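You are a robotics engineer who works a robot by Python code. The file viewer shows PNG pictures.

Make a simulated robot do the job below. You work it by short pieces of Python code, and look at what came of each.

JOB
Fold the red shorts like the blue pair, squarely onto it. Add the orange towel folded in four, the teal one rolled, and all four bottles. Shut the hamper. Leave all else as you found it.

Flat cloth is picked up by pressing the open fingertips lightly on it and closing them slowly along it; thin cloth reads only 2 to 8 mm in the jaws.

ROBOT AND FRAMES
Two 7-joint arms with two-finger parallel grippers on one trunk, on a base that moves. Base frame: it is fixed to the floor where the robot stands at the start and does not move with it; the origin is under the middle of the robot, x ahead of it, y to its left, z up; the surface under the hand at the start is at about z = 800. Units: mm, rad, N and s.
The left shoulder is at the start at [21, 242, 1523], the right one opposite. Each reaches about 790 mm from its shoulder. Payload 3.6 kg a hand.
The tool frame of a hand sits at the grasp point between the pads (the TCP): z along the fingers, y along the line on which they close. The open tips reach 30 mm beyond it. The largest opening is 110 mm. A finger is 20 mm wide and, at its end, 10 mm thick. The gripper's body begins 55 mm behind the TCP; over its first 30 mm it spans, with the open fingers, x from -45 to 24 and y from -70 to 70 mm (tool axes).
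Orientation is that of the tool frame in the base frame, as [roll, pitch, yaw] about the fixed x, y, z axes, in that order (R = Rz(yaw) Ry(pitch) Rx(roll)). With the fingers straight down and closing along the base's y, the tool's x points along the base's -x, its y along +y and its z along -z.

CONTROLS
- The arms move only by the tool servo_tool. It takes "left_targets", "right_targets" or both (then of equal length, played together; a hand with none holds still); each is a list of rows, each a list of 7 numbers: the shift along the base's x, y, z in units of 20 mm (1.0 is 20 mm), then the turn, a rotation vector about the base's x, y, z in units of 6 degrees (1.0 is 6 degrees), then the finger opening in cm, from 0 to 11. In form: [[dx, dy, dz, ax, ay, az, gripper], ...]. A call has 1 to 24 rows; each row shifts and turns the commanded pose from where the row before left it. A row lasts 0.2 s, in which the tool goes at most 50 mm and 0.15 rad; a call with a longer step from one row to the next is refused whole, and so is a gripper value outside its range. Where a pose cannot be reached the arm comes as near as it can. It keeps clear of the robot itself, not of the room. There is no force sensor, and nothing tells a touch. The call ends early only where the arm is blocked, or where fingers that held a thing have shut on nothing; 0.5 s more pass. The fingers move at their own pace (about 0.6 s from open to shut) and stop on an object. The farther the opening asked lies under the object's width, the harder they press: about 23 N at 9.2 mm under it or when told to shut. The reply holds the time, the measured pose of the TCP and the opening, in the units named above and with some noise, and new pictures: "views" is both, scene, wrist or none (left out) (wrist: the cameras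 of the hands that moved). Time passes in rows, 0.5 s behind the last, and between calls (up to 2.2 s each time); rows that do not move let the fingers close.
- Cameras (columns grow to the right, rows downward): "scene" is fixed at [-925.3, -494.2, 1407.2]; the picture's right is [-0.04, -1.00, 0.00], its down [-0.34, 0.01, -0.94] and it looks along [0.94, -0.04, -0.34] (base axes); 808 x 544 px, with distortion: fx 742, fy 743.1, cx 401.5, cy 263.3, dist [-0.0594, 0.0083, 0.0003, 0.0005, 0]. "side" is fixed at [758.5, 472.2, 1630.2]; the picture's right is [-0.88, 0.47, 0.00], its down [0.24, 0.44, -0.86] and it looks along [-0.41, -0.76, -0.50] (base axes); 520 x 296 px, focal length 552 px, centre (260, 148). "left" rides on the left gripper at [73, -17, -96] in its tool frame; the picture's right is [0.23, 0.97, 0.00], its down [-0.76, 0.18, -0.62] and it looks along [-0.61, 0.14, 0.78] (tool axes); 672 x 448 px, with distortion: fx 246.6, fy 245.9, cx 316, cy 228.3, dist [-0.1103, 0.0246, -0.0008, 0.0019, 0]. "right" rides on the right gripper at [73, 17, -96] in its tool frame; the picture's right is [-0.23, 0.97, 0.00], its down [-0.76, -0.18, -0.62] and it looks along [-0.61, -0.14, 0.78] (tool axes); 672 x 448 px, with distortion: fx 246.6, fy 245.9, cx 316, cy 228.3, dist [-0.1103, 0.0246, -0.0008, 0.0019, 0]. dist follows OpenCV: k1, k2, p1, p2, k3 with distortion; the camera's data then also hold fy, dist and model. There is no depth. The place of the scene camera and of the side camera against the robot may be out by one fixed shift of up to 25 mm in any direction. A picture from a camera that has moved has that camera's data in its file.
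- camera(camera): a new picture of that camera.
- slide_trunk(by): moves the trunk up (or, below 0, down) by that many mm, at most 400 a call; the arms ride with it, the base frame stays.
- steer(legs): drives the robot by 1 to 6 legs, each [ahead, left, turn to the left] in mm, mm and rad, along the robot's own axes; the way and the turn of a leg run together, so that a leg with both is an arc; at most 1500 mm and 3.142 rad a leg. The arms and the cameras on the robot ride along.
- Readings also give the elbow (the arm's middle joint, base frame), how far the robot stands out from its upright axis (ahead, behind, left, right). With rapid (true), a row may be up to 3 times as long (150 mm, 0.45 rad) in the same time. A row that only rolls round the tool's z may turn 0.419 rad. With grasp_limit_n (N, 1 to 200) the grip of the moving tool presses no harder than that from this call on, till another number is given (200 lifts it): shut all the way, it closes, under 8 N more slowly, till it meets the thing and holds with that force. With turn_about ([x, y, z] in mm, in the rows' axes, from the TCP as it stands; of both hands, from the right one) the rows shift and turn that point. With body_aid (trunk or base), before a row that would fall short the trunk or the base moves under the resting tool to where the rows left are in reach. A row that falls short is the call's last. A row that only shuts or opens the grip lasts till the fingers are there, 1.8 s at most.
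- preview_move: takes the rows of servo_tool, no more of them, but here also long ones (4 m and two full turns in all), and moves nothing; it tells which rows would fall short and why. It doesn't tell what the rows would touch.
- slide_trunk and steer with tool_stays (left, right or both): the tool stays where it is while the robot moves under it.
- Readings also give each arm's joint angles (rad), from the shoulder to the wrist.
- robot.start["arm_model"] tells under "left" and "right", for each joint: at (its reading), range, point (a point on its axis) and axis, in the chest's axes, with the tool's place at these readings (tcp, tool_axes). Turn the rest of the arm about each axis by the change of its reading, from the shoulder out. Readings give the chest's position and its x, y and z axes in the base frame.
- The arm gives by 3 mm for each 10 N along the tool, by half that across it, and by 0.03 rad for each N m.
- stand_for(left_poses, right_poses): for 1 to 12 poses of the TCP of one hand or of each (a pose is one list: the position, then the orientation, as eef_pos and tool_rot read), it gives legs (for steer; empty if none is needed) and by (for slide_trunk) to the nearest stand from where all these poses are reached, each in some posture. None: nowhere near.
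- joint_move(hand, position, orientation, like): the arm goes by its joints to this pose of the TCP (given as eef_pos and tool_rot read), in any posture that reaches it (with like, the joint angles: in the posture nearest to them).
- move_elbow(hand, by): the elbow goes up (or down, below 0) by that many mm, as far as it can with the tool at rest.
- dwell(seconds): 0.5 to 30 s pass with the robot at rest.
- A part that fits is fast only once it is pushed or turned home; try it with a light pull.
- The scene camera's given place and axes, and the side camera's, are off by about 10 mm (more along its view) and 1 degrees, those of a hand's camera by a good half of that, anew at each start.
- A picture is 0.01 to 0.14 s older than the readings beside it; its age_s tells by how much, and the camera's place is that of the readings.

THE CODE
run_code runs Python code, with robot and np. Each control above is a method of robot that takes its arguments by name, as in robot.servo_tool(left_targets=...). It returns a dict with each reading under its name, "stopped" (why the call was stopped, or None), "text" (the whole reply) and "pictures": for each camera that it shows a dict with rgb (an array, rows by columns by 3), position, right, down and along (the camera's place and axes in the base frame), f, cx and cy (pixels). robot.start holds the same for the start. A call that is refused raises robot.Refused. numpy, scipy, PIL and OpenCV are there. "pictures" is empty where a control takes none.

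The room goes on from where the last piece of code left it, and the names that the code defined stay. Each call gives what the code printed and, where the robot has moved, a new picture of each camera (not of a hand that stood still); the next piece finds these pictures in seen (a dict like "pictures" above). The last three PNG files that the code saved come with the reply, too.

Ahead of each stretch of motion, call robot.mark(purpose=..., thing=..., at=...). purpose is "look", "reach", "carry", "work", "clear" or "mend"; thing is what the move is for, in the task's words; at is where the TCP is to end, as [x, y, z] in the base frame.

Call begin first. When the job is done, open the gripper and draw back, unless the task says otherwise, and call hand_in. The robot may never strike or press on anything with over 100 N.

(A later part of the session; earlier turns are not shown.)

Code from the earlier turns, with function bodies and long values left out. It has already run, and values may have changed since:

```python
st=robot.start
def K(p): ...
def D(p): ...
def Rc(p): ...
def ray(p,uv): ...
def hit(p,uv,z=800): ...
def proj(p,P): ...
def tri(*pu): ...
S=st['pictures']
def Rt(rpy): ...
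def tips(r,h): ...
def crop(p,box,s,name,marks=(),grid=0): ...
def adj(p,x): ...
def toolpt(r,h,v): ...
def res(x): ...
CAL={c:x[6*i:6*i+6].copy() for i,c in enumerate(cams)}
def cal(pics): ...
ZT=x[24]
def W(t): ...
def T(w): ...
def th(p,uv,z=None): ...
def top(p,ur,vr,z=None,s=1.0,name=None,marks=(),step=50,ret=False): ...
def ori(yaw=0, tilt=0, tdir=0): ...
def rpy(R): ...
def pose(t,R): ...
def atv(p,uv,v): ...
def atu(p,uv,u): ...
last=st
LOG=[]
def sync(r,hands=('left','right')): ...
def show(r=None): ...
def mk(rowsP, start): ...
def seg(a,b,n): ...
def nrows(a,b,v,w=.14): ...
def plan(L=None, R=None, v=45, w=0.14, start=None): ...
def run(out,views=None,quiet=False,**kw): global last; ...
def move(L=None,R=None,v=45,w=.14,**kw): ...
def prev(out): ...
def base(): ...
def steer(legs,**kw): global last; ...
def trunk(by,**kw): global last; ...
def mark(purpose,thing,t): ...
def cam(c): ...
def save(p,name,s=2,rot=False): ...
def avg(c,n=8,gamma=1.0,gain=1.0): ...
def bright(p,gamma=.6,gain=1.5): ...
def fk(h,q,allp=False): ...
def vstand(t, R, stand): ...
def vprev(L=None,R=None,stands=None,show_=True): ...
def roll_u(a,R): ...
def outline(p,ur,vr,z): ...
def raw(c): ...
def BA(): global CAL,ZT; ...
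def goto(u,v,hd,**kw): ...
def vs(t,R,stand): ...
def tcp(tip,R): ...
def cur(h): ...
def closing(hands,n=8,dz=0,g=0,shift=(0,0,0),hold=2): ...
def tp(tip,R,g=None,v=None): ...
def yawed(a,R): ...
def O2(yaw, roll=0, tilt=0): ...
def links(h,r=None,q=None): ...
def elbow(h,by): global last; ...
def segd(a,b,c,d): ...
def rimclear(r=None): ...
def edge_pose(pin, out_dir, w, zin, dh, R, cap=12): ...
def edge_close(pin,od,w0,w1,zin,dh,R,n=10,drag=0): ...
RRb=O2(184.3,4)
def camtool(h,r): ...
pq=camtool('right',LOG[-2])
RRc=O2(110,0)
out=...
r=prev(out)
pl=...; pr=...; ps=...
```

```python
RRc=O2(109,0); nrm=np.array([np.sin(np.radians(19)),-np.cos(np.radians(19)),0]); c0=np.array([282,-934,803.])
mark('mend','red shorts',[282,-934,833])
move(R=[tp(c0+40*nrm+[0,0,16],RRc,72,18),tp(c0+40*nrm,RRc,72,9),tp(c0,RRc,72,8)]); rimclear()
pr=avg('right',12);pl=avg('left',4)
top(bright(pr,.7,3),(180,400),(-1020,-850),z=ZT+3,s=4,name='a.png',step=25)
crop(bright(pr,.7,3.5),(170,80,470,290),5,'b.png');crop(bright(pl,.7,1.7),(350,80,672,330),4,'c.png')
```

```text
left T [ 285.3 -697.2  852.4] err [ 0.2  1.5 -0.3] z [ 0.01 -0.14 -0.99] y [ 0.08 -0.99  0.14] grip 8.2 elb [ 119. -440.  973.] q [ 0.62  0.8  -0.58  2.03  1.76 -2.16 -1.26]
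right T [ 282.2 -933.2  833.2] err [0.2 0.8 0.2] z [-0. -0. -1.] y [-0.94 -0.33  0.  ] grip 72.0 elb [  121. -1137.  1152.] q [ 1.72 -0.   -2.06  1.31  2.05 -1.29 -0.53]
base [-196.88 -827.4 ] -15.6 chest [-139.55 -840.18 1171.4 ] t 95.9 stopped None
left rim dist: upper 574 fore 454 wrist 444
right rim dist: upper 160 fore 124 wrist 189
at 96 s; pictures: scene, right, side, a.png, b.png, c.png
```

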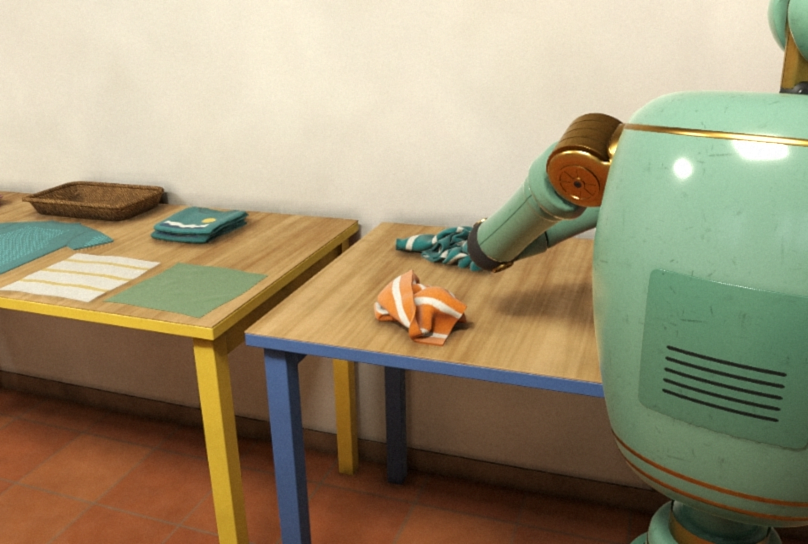

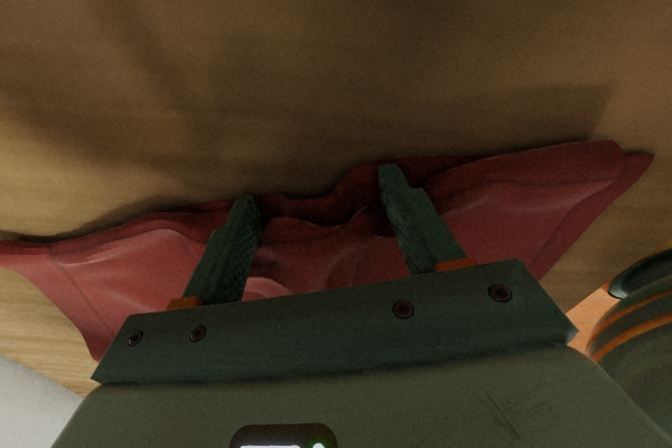

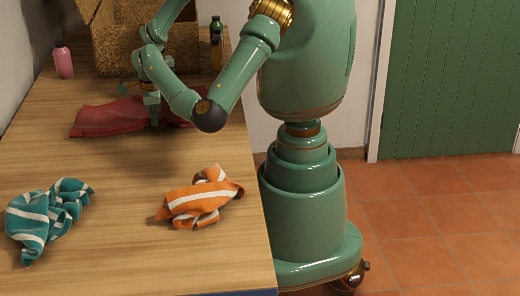

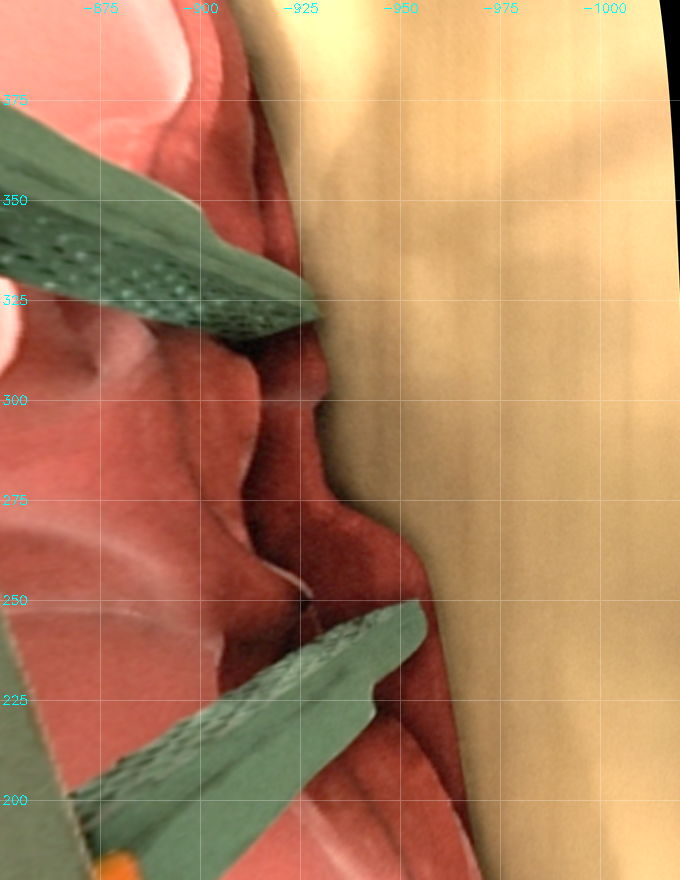

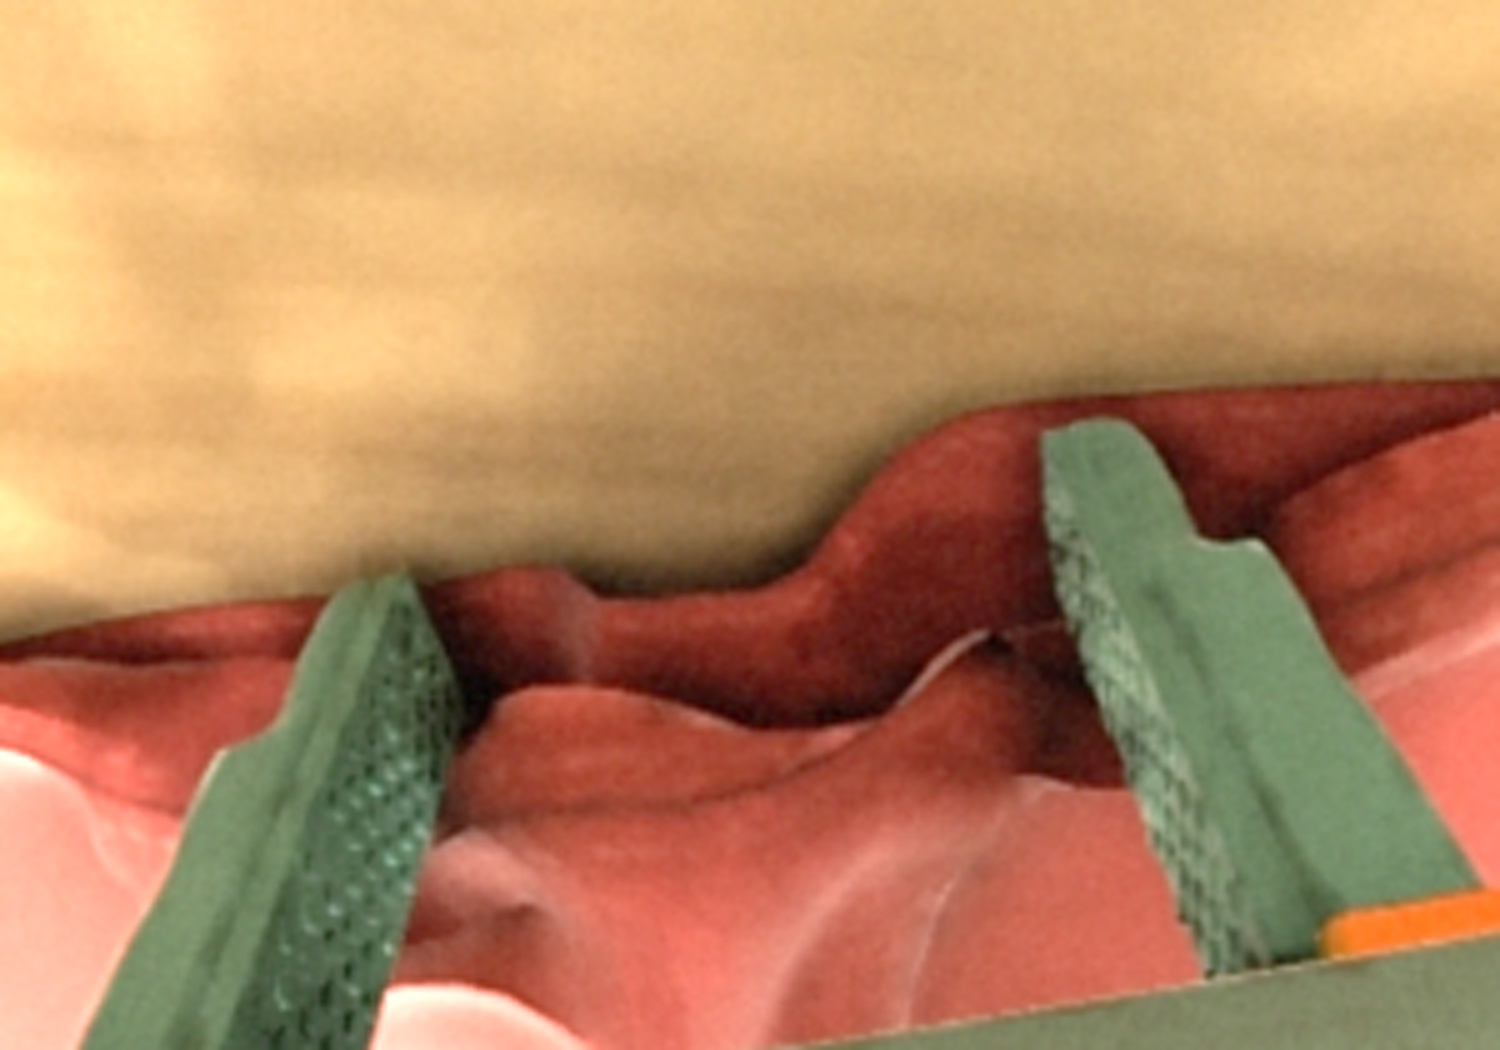

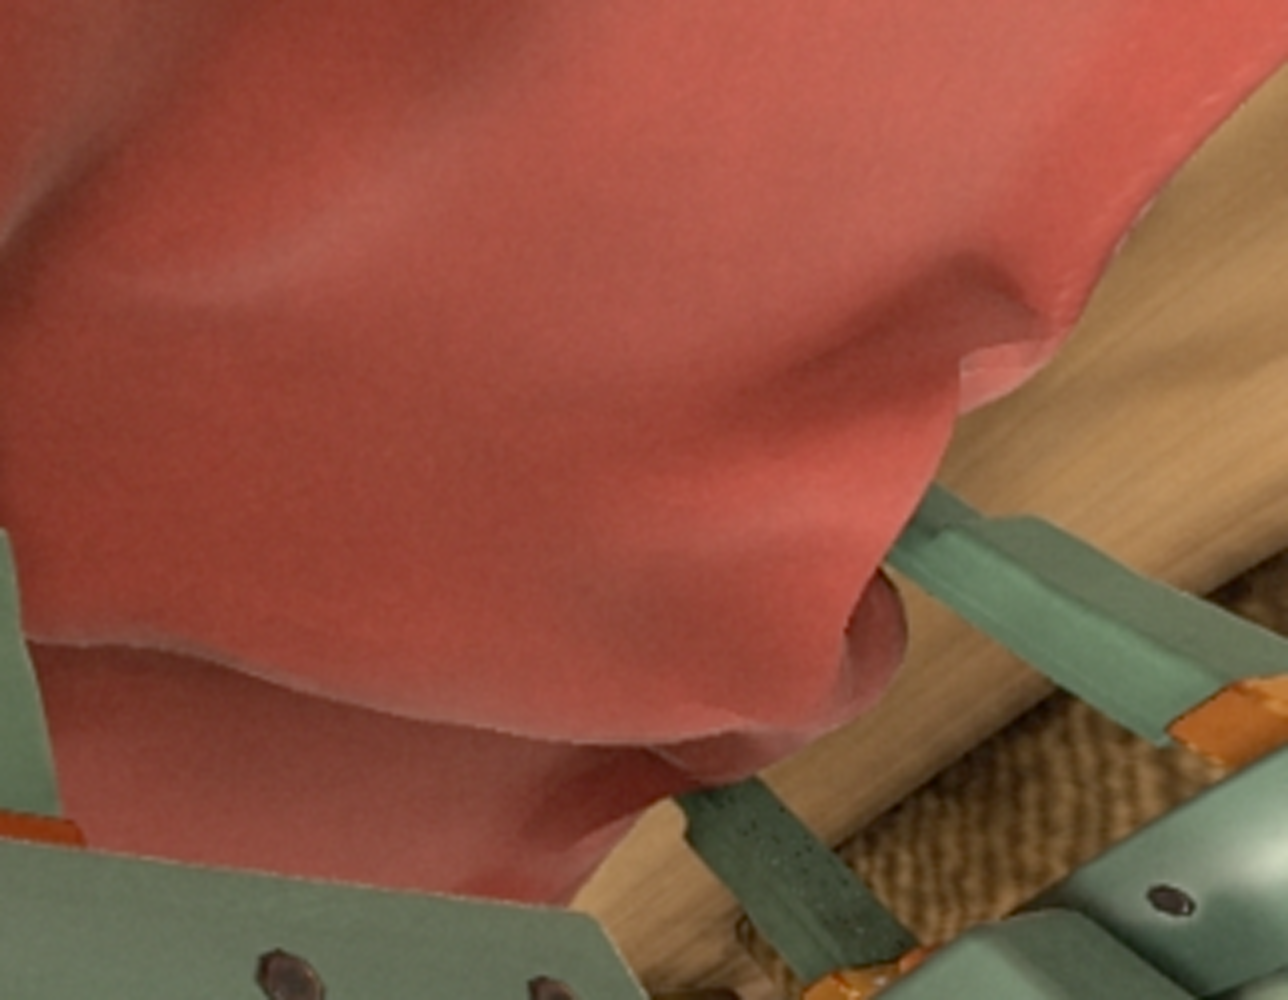

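```python
mark('work','red shorts',[278,-924,829])
c1=c0-11*nrm
move(R=[tp(c1,RRc,72,6),tp(c1+[0,0,-4.5],RRc,72,3)])
run(closing(['right'],10,0,0))
pr=avg('right',12);pl=avg('left',4)
crop(bright(pr,.7,3.5),(170,80,470,290),5,'b.png');crop(bright(pl,.7,1.7),(350,80,672,330),4,'c.png')
```

```text
left T [ 285.1 -697.2  852.6] err [-0.1  1.6 -0.1] z [ 0.01 -0.14 -0.99] y [ 0.08 -0.99  0.14] grip 8.2 elb [ 120. -441.  974.] q [ 0.62  0.8  -0.58  2.03  1.76 -2.16 -1.26]
right T [ 278.7 -922.3  830.5] err [0.3 1.3 2. ] z [ 0.  0. -1.] y [-0.94 -0.33 -0.  ] grip 71.8 elb [  121. -1130.  1149.] q [ 1.72 -0.03 -2.06  1.31  2.04 -1.29 -0.51]
base [-196.88 -827.4 ] -15.6 chest [-139.9 -840.1 1171.5] t 96.9 stopped None
left T [ 285.2 -697.   852.4] err [-0.   1.7 -0.3] z [ 0.01 -0.14 -0.99] y [ 0.08 -0.99  0.14] grip 8.2 elb [ 119. -440.  974.] q [ 0.62  0.8  -0.58  2.03  1.76 -2.16 -1.26]
right T [ 278.6 -921.8  830.3] err [0.2 1.8 1.8] z [ 0.    0.01 -1.  ] y [-0.95 -0.32 -0.01] grip 7.4 elb [  122. -1131.  1148.] q [ 1.71 -0.02 -2.05  1.31  2.04 -1.28 -0.51]
base [-196.88 -827.4 ] -15.6 chest [-139.66 -839.9  1171.4 ] t 101.2 stopped None
at 101 s; pictures: scene, right, side, b.png, c.png
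```

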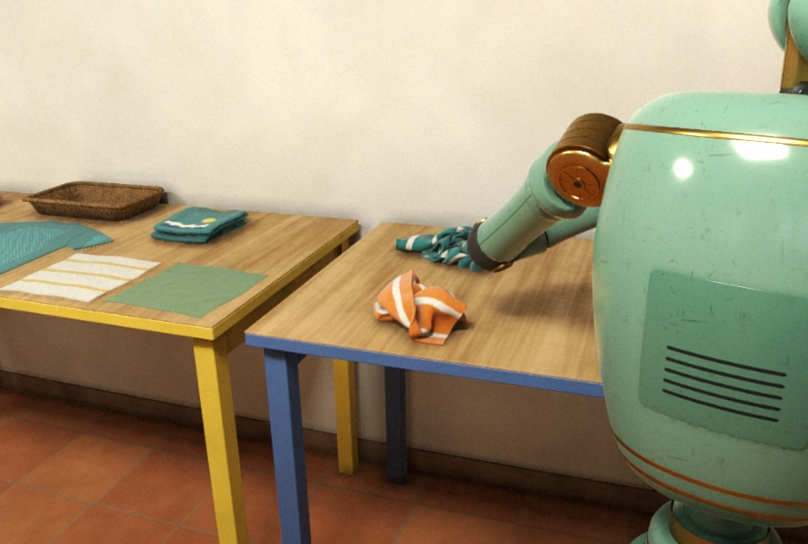

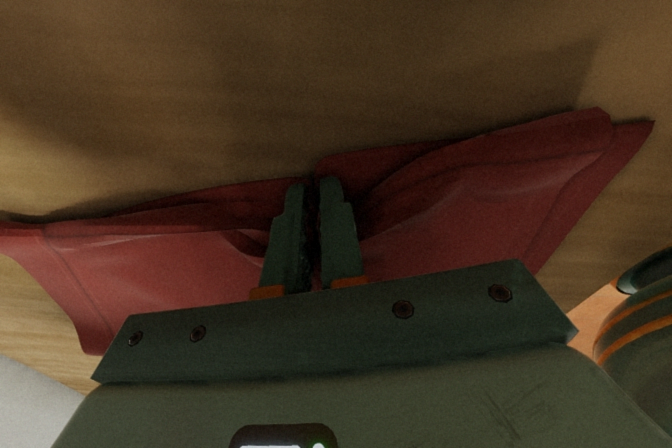

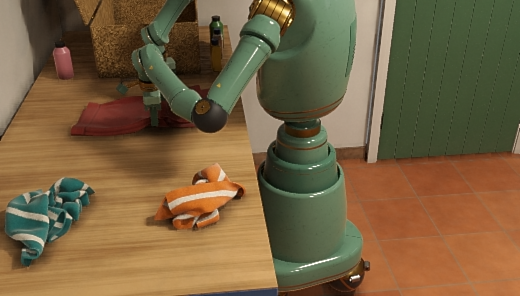

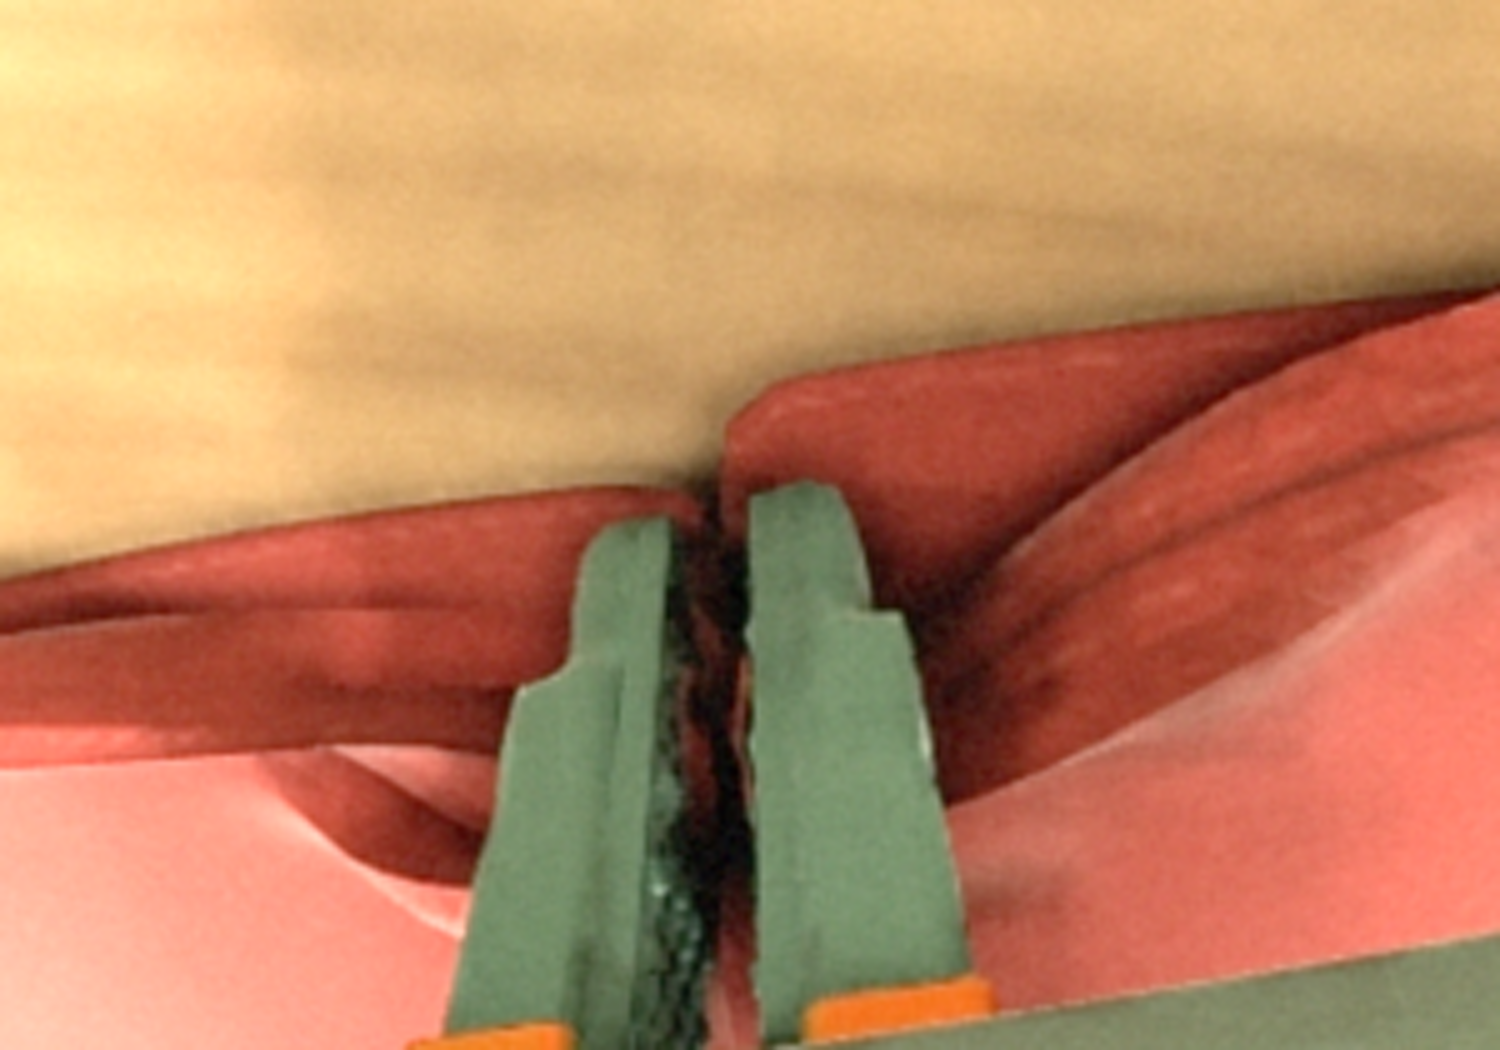

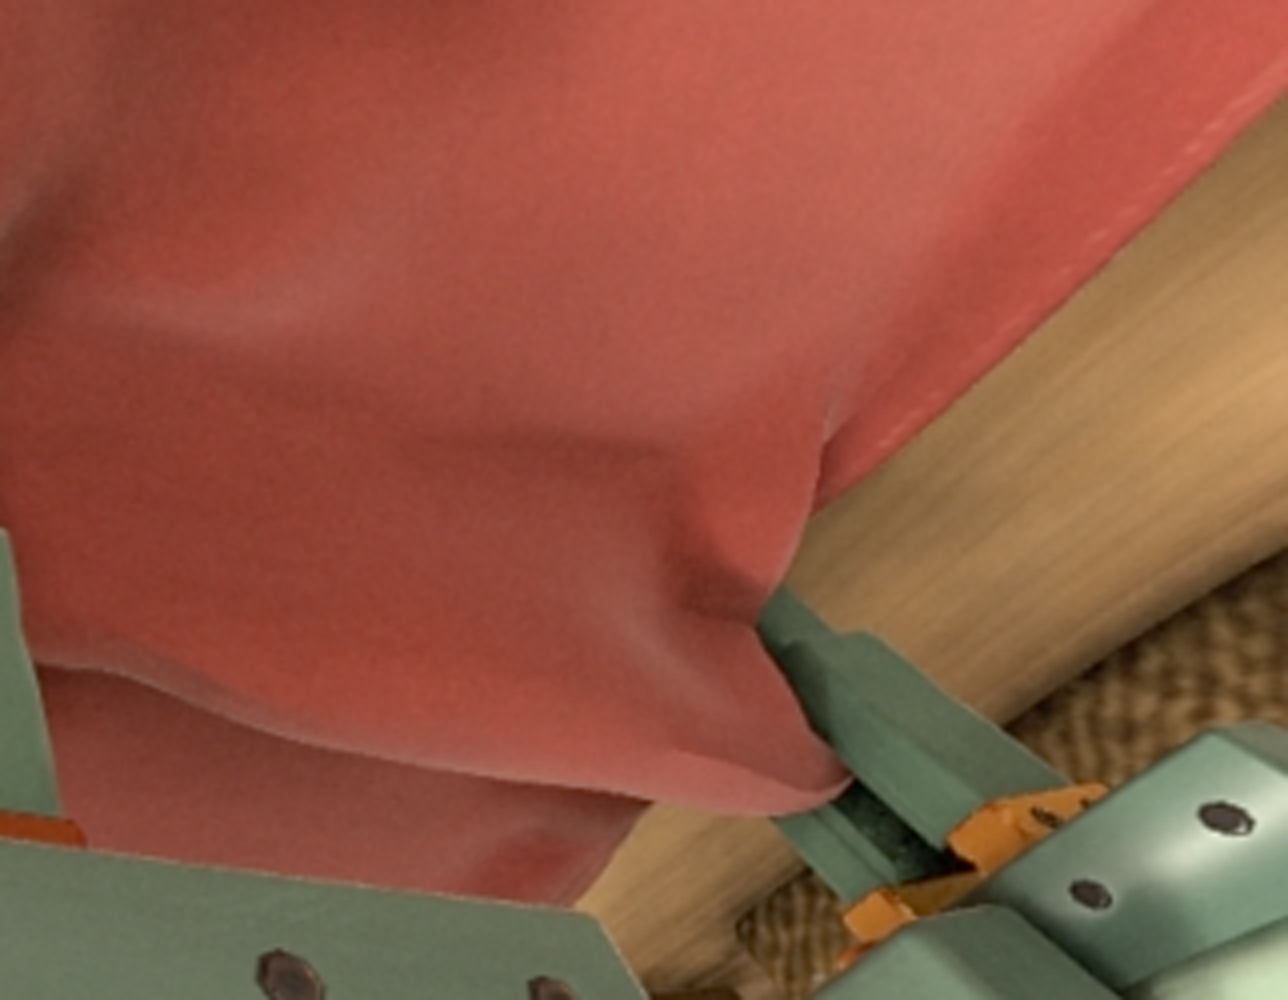

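```python
mark('carry','red shorts',[282,-812,935])
RLh=O2(184.3,-8);RRh=O2(98,0)
move(L=[tp((287,-703,828),RLh,0,12),tp((287,-703,905),RLh,0,20)],R=[tp((279,-922,828),O2(106),0,12),tp((284,-924,905),RRh,0,20)])
pr=avg('right',8);pl=avg('left',4);ps=avg('side',4)
save(bright(pr,.7,3),'a.png');save(bright(pl,.7,1.7),'b.png');crop(bright(ps,.8,1.5),(40,40,260,150),6,'c.png')
```

```text
left T [ 287.5 -696.9  934.1] err [ 0.5  1.9 -0.6] z [ 0.   -0.14 -0.99] y [ 0.08 -0.99  0.14] grip 8.0 elb [ 155. -431. 1025.] q [ 0.88  0.9  -0.66  2.1   2.1  -2.29 -1.04]
right T [ 283.  -923.2  934.9] err [-1.   0.8 -0.1] z [-0. -0. -1.] y [-0.99 -0.15  0.  ] grip 7.0 elb [  116. -1138.  1222.] q [ 1.95  0.01 -2.    1.4   2.28 -1.43 -0.29]
base [-196.88 -827.4 ] -15.6 chest [-139.36 -840.11 1171.2 ] t 103.7 stopped None
at 104 s; pictures: scene, right, left, side, a.png, b.png, c.png
```

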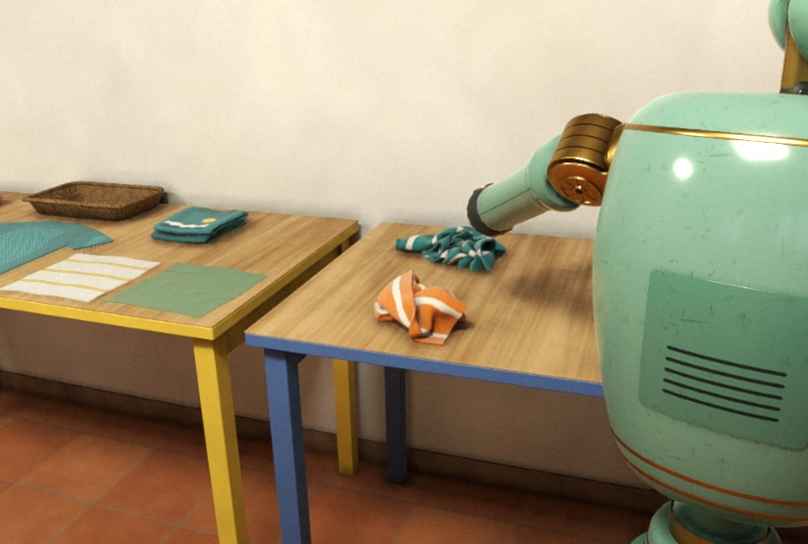

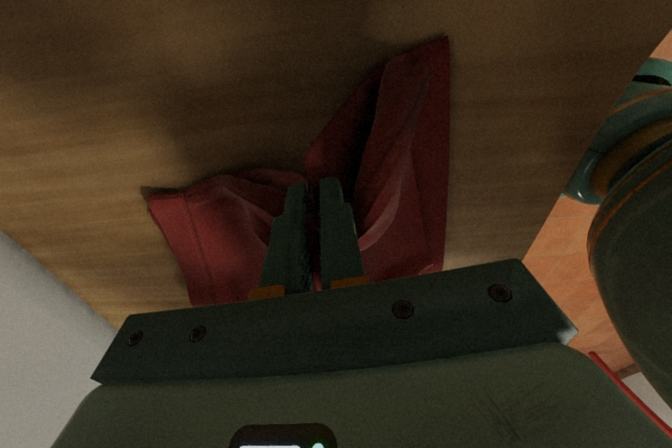

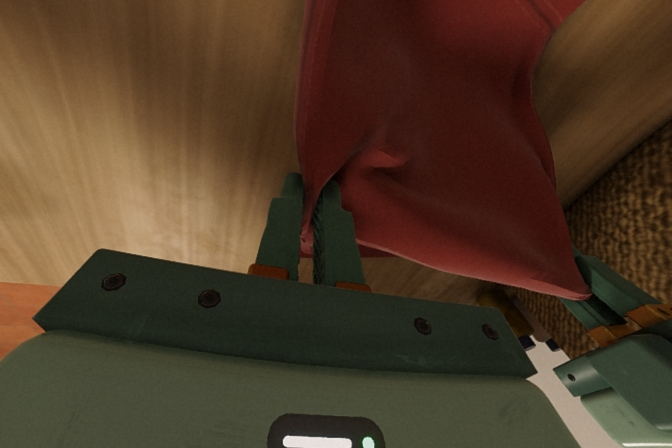

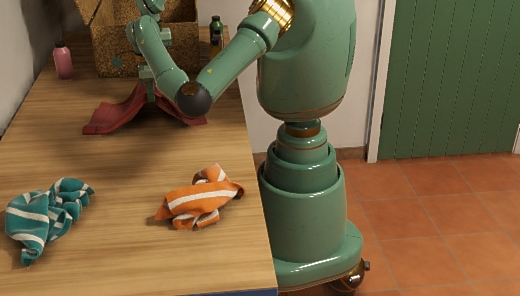

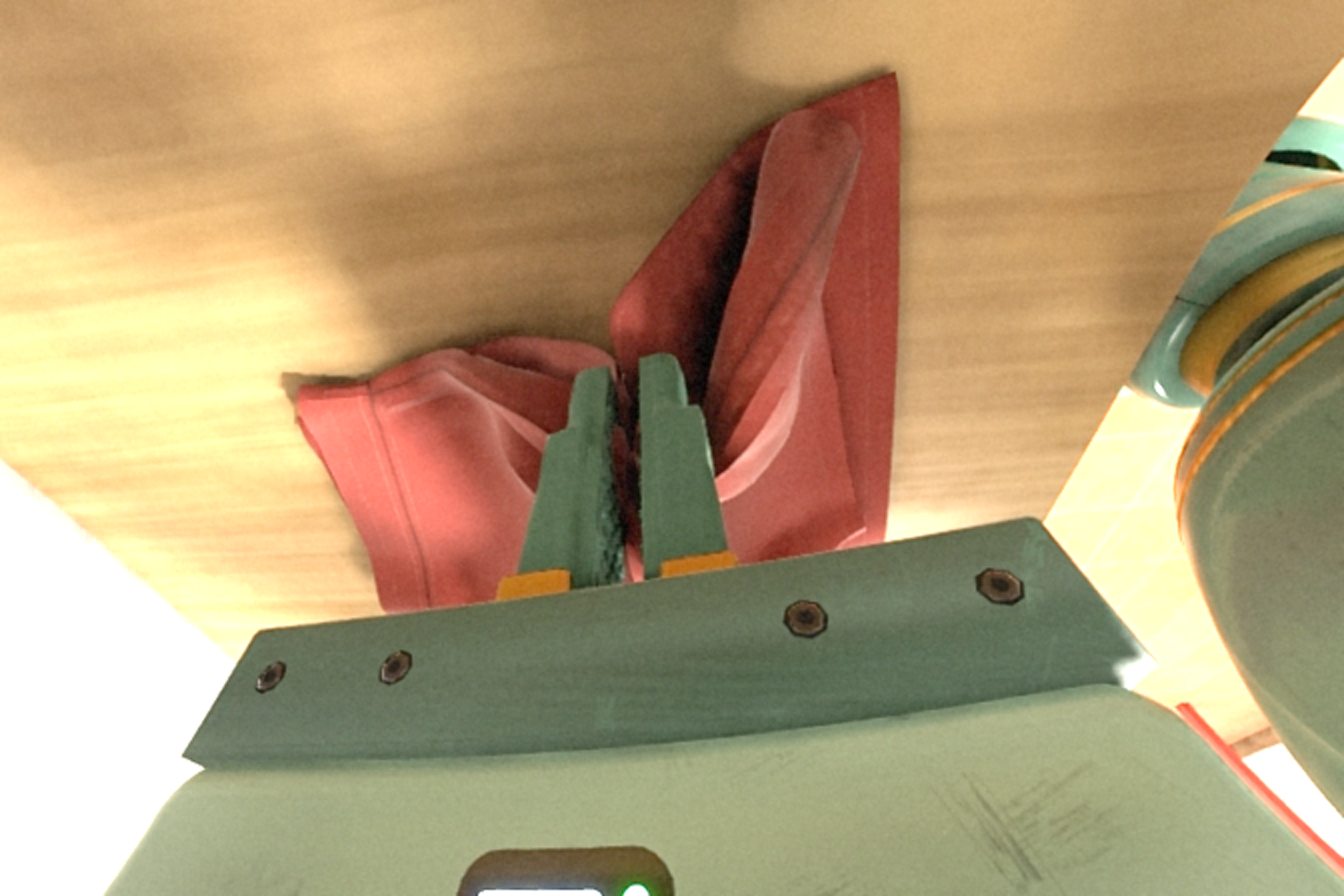

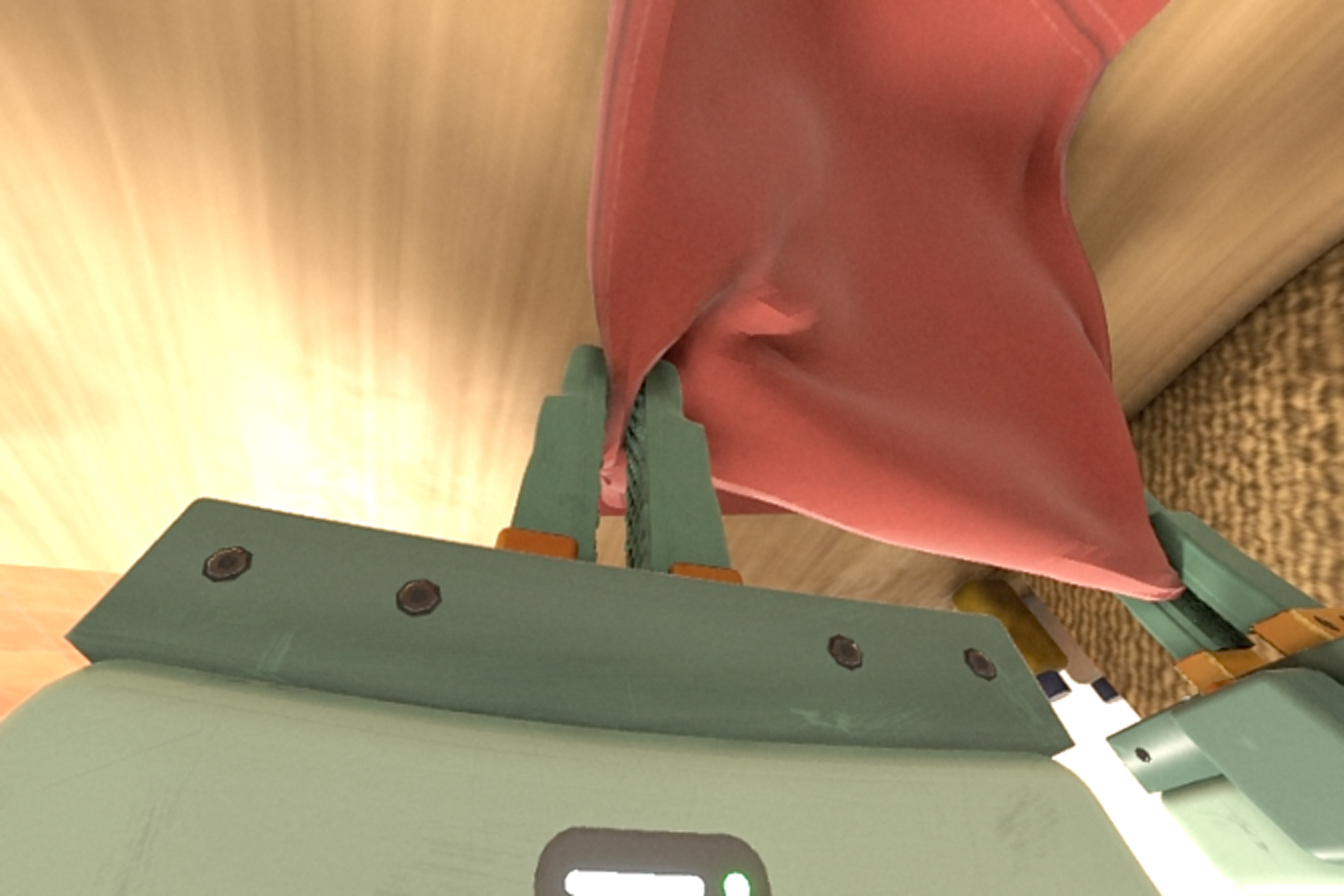

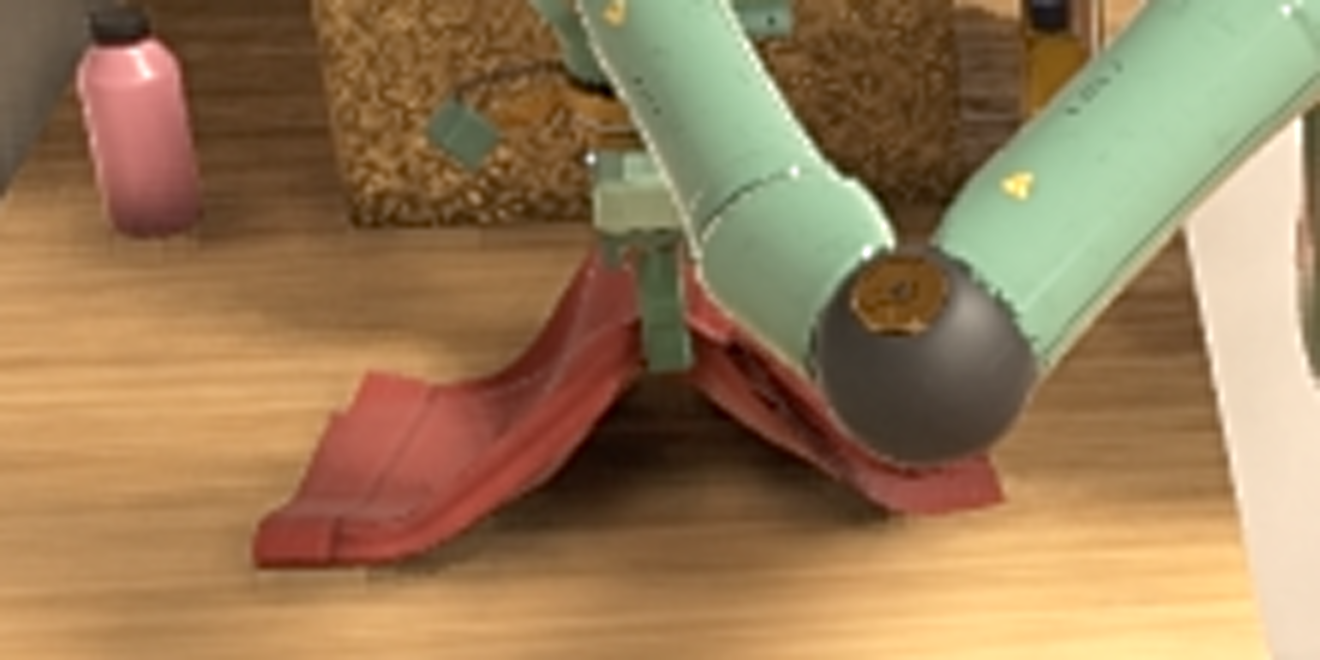

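```python
SH=(-185,-1290,0)
def shs(S_,cz,bow):
    a=np.radians(S_[2]);b0=np.linalg.norm(T(last['chest position'])[:2]-base()[:2]); return (S_[0]-(b0-bow)*np.cos(a),S_[1]-(b0-bow)*np.sin(a),S_[2],cz)
def LP(u,z,t,v=-1190,ro=12): return tp((u,v,z),O2(180,ro,t),0)
def RP(u,z,t,v=-1411): return tp((u,v,z),O2(92,2,t),0)
Lw=[LP(340,1280,15),LP(465,1090,25),LP(330,950,10),LP(205,835,-5)]
Rw=[RP(340,1272,15),RP(465,1082,25),RP(335,945,10),RP(218,835,-5)]
vprev(Lw,Rw,shs(SH,1331,20))
```

```text
every row is in reach
at 104 s; pictures: scene, side
```

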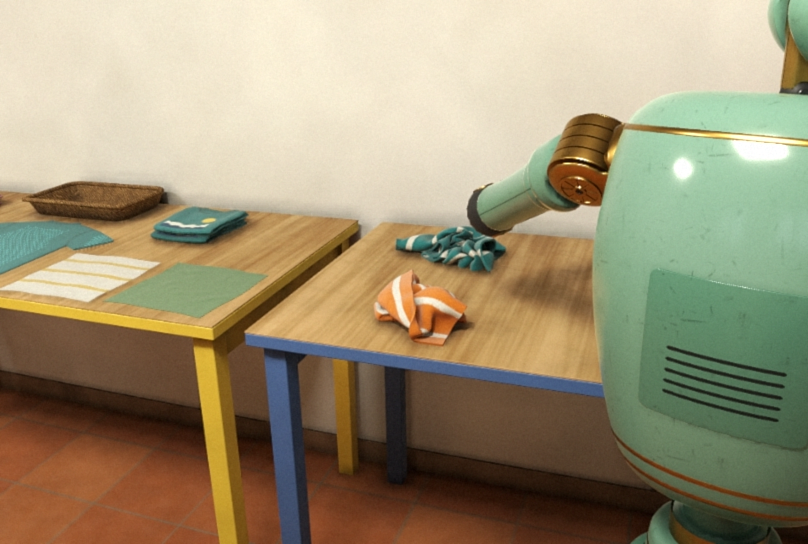

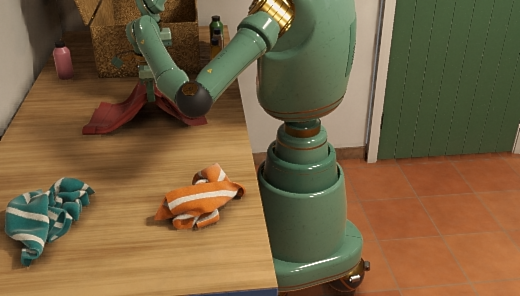

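```python
mark('carry','red shorts',[285,-812,1095])
trunk(160)
ps=avg('side',4);crop(bright(ps,.8,1.5),(40,0,260,150),6,'c.png')
```

```text
left T [ 288.1 -697.8 1093. ] err [0. 0. 0.] z [ 0.   -0.14 -0.99] y [ 0.08 -0.99  0.14] grip 8.0 elb [ 146. -421. 1243.] q [ 1.11  0.95 -1.07  1.93  2.01 -1.95 -1.26]
right T [ 283.7 -923.5 1093.5] err [0. 0. 0.] z [ 0. -0. -1.] y [-0.99 -0.14 -0.  ] grip 7.0 elb [   81. -1130.  1311.] q [ 1.56  0.02 -1.64  1.19  2.1  -1.78 -0.25]
base [-196.88 -827.4 ] -15.6 chest [-178.09 -829.1  1331.4 ] t 106.7 stopped None
at 108 s; pictures: scene, right, left, side, c.png
```

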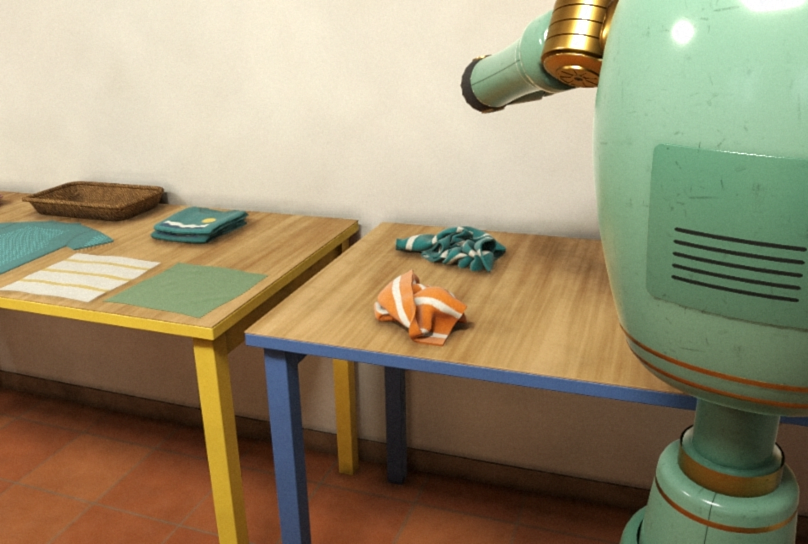

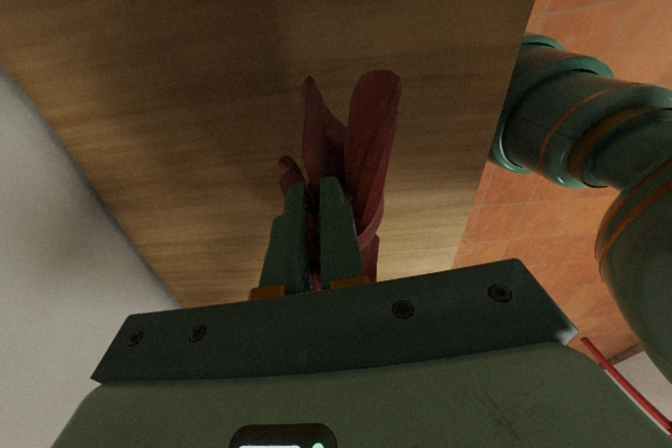

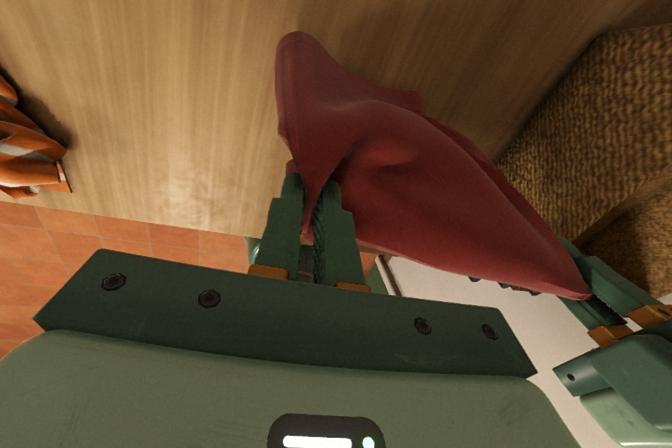

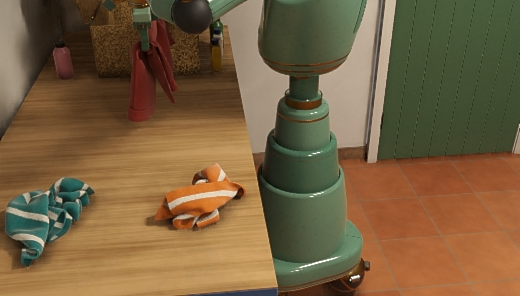

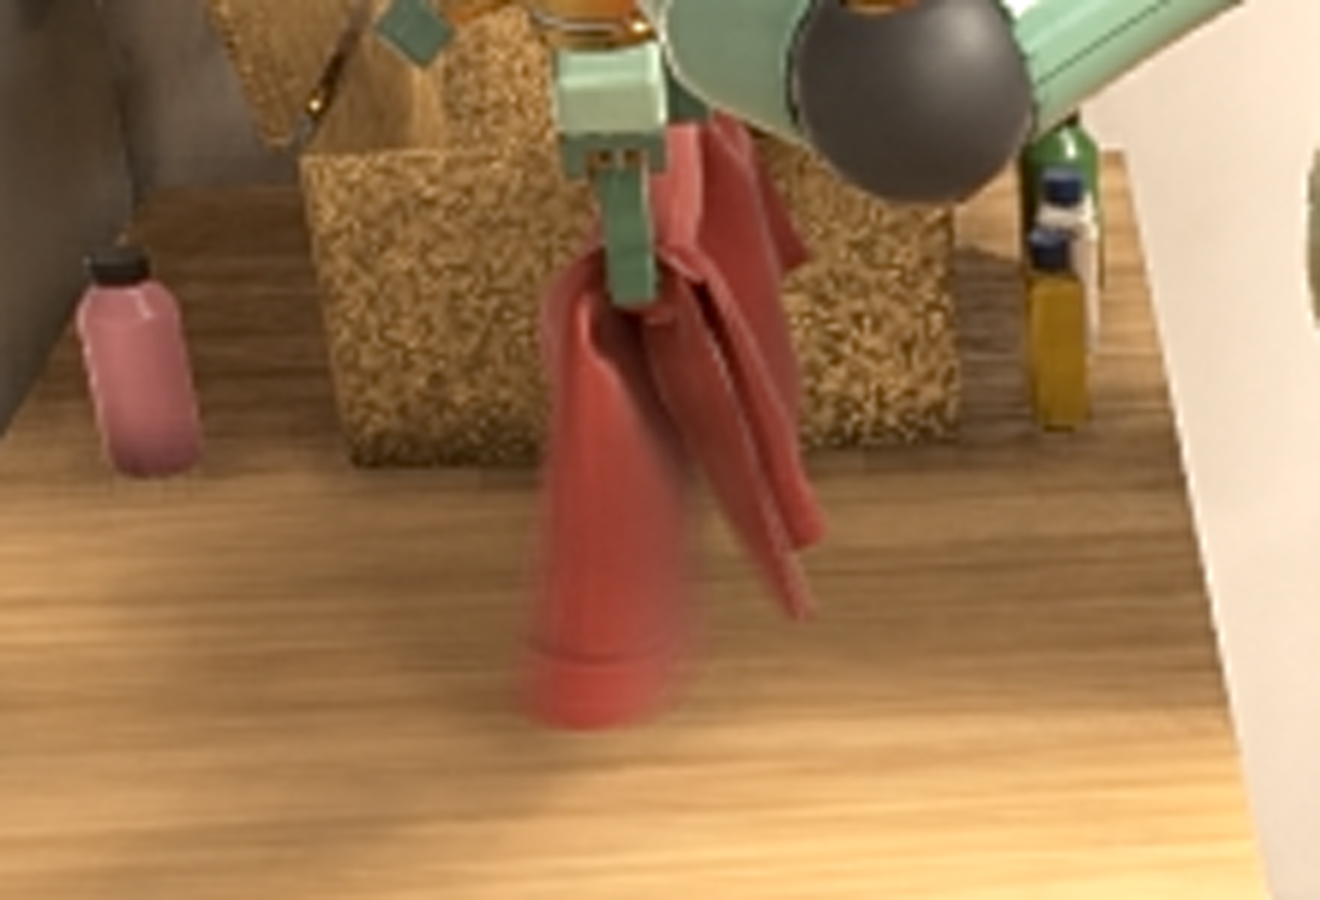

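```python
SHc=SH+(last['chest position'][2],)
l=LP(350,1285,18);r_=RP(350,1277,18)
l=vs(l[0],l[1],SHc);r_=vs(r_[0],r_[1],SHc);print(l[0],r_[0])
out=plan(L=[l+(0,)],R=[r_+(0,)],v=25)
r=prev(out)
if 'every row' in r['text']:
    mark('carry','red shorts',[340,-1300,1310]); run(out)
    goto(*SH); rimclear()
```

```text
[ 334.91 -878.35 1312.91] [  276.75 -1086.18  1305.51]
every row is in reach
left T [ 334.  -877.8 1313.6] err [-0.9  0.5  0.7] z [ 0.35  0.12 -0.93] y [-0.2  -0.96 -0.2 ] grip 8.0 elb [ 207. -629. 1411.] q [ 1.87  0.27 -1.41  1.4   2.32 -2.44 -1.1 ]
right T [  276.3 -1086.3  1307.1] err [-0.4 -0.2  1.6] z [ 0.3  -0.05 -0.95] y [-0.93  0.22 -0.31] grip 7.0 elb [    1. -1260.  1429.] q [ 1.97  0.5  -1.57  1.55  2.23 -1.9   0.05]
base [-196.98 -827.44] -15.6 chest [-178.35 -828.99 1330.9 ] t 112.0 stopped None
left T [  340.8 -1196.1  1313.9] err [0. 0. 0.] z [ 0.3   0.21 -0.93] y [ 0.06 -0.98 -0.2 ] grip 8.0 elb [ 152. -992. 1410.] q [ 1.87  0.27 -1.41  1.4   2.32 -2.44 -1.1 ]
right T [  340.8 -1412.6  1306.7] err [0. 0. 0.] z [ 0.31  0.04 -0.95] y [-0.95 -0.03 -0.31] grip 7.0 elb [  123. -1656.  1428.] q [ 1.97  0.5  -1.56  1.55  2.23 -1.9   0.05]
base [ -182.18 -1285.22] -0.3 chest [ -165.77 -1286.57  1330.7 ] t 115.4 stopped None
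left rim dist: upper 414 fore 438 wrist 458
right rim dist: upper 415 fore 435 wrist 469
at 116 s; pictures: scene, right, left, side
```

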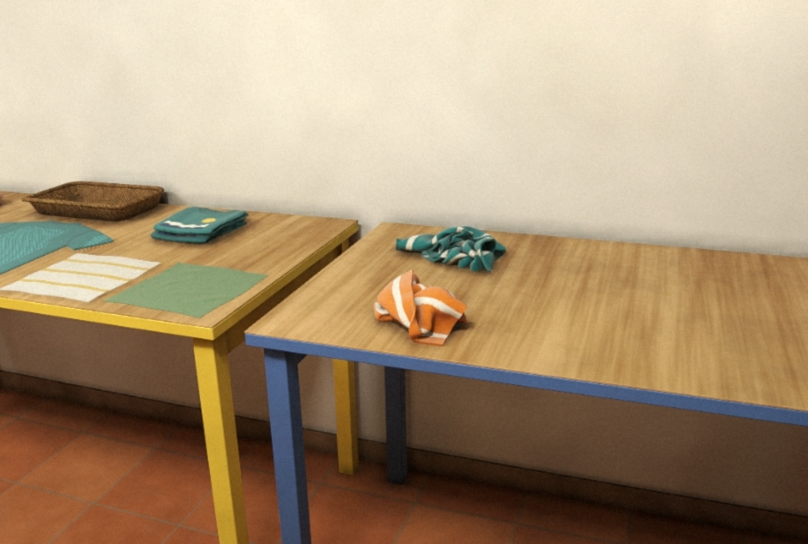

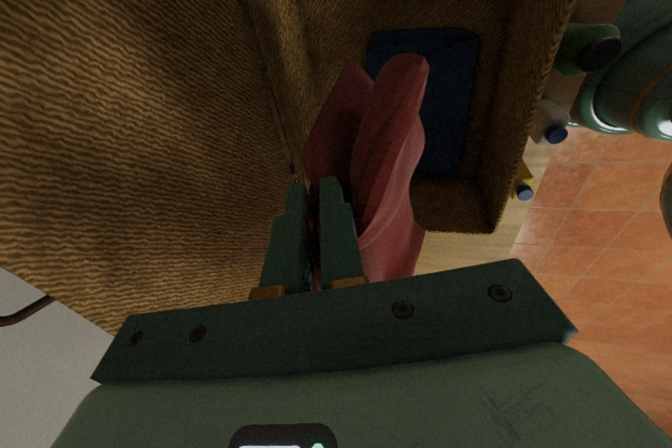

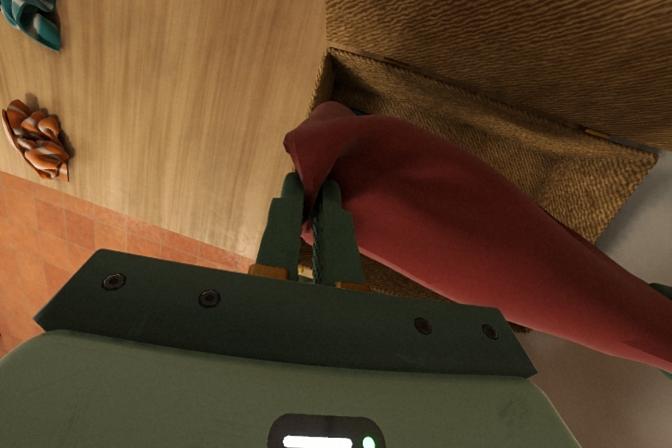

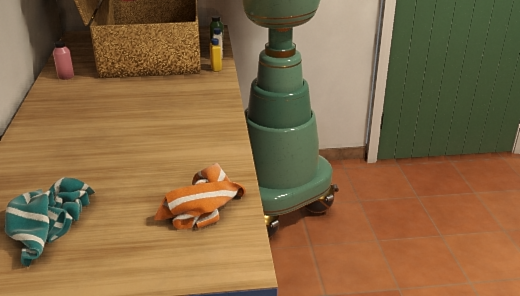

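```python
pr=avg('right',16);pl=avg('left',6);ps=avg('side',4);H2=pr
top(bright(pr,.7,4),(100,550),(-1560,-1080),z=818,s=2.2,name='a.png',step=25)
crop(bright(pr,.7,4),(280,0,560,290),4,'b.png',[],20);crop(bright(pl,.7,2),(250,30,672,400),3,'c.png',[],20)
```

```text
at 118 s; pictures: a.png, b.png, c.png
```

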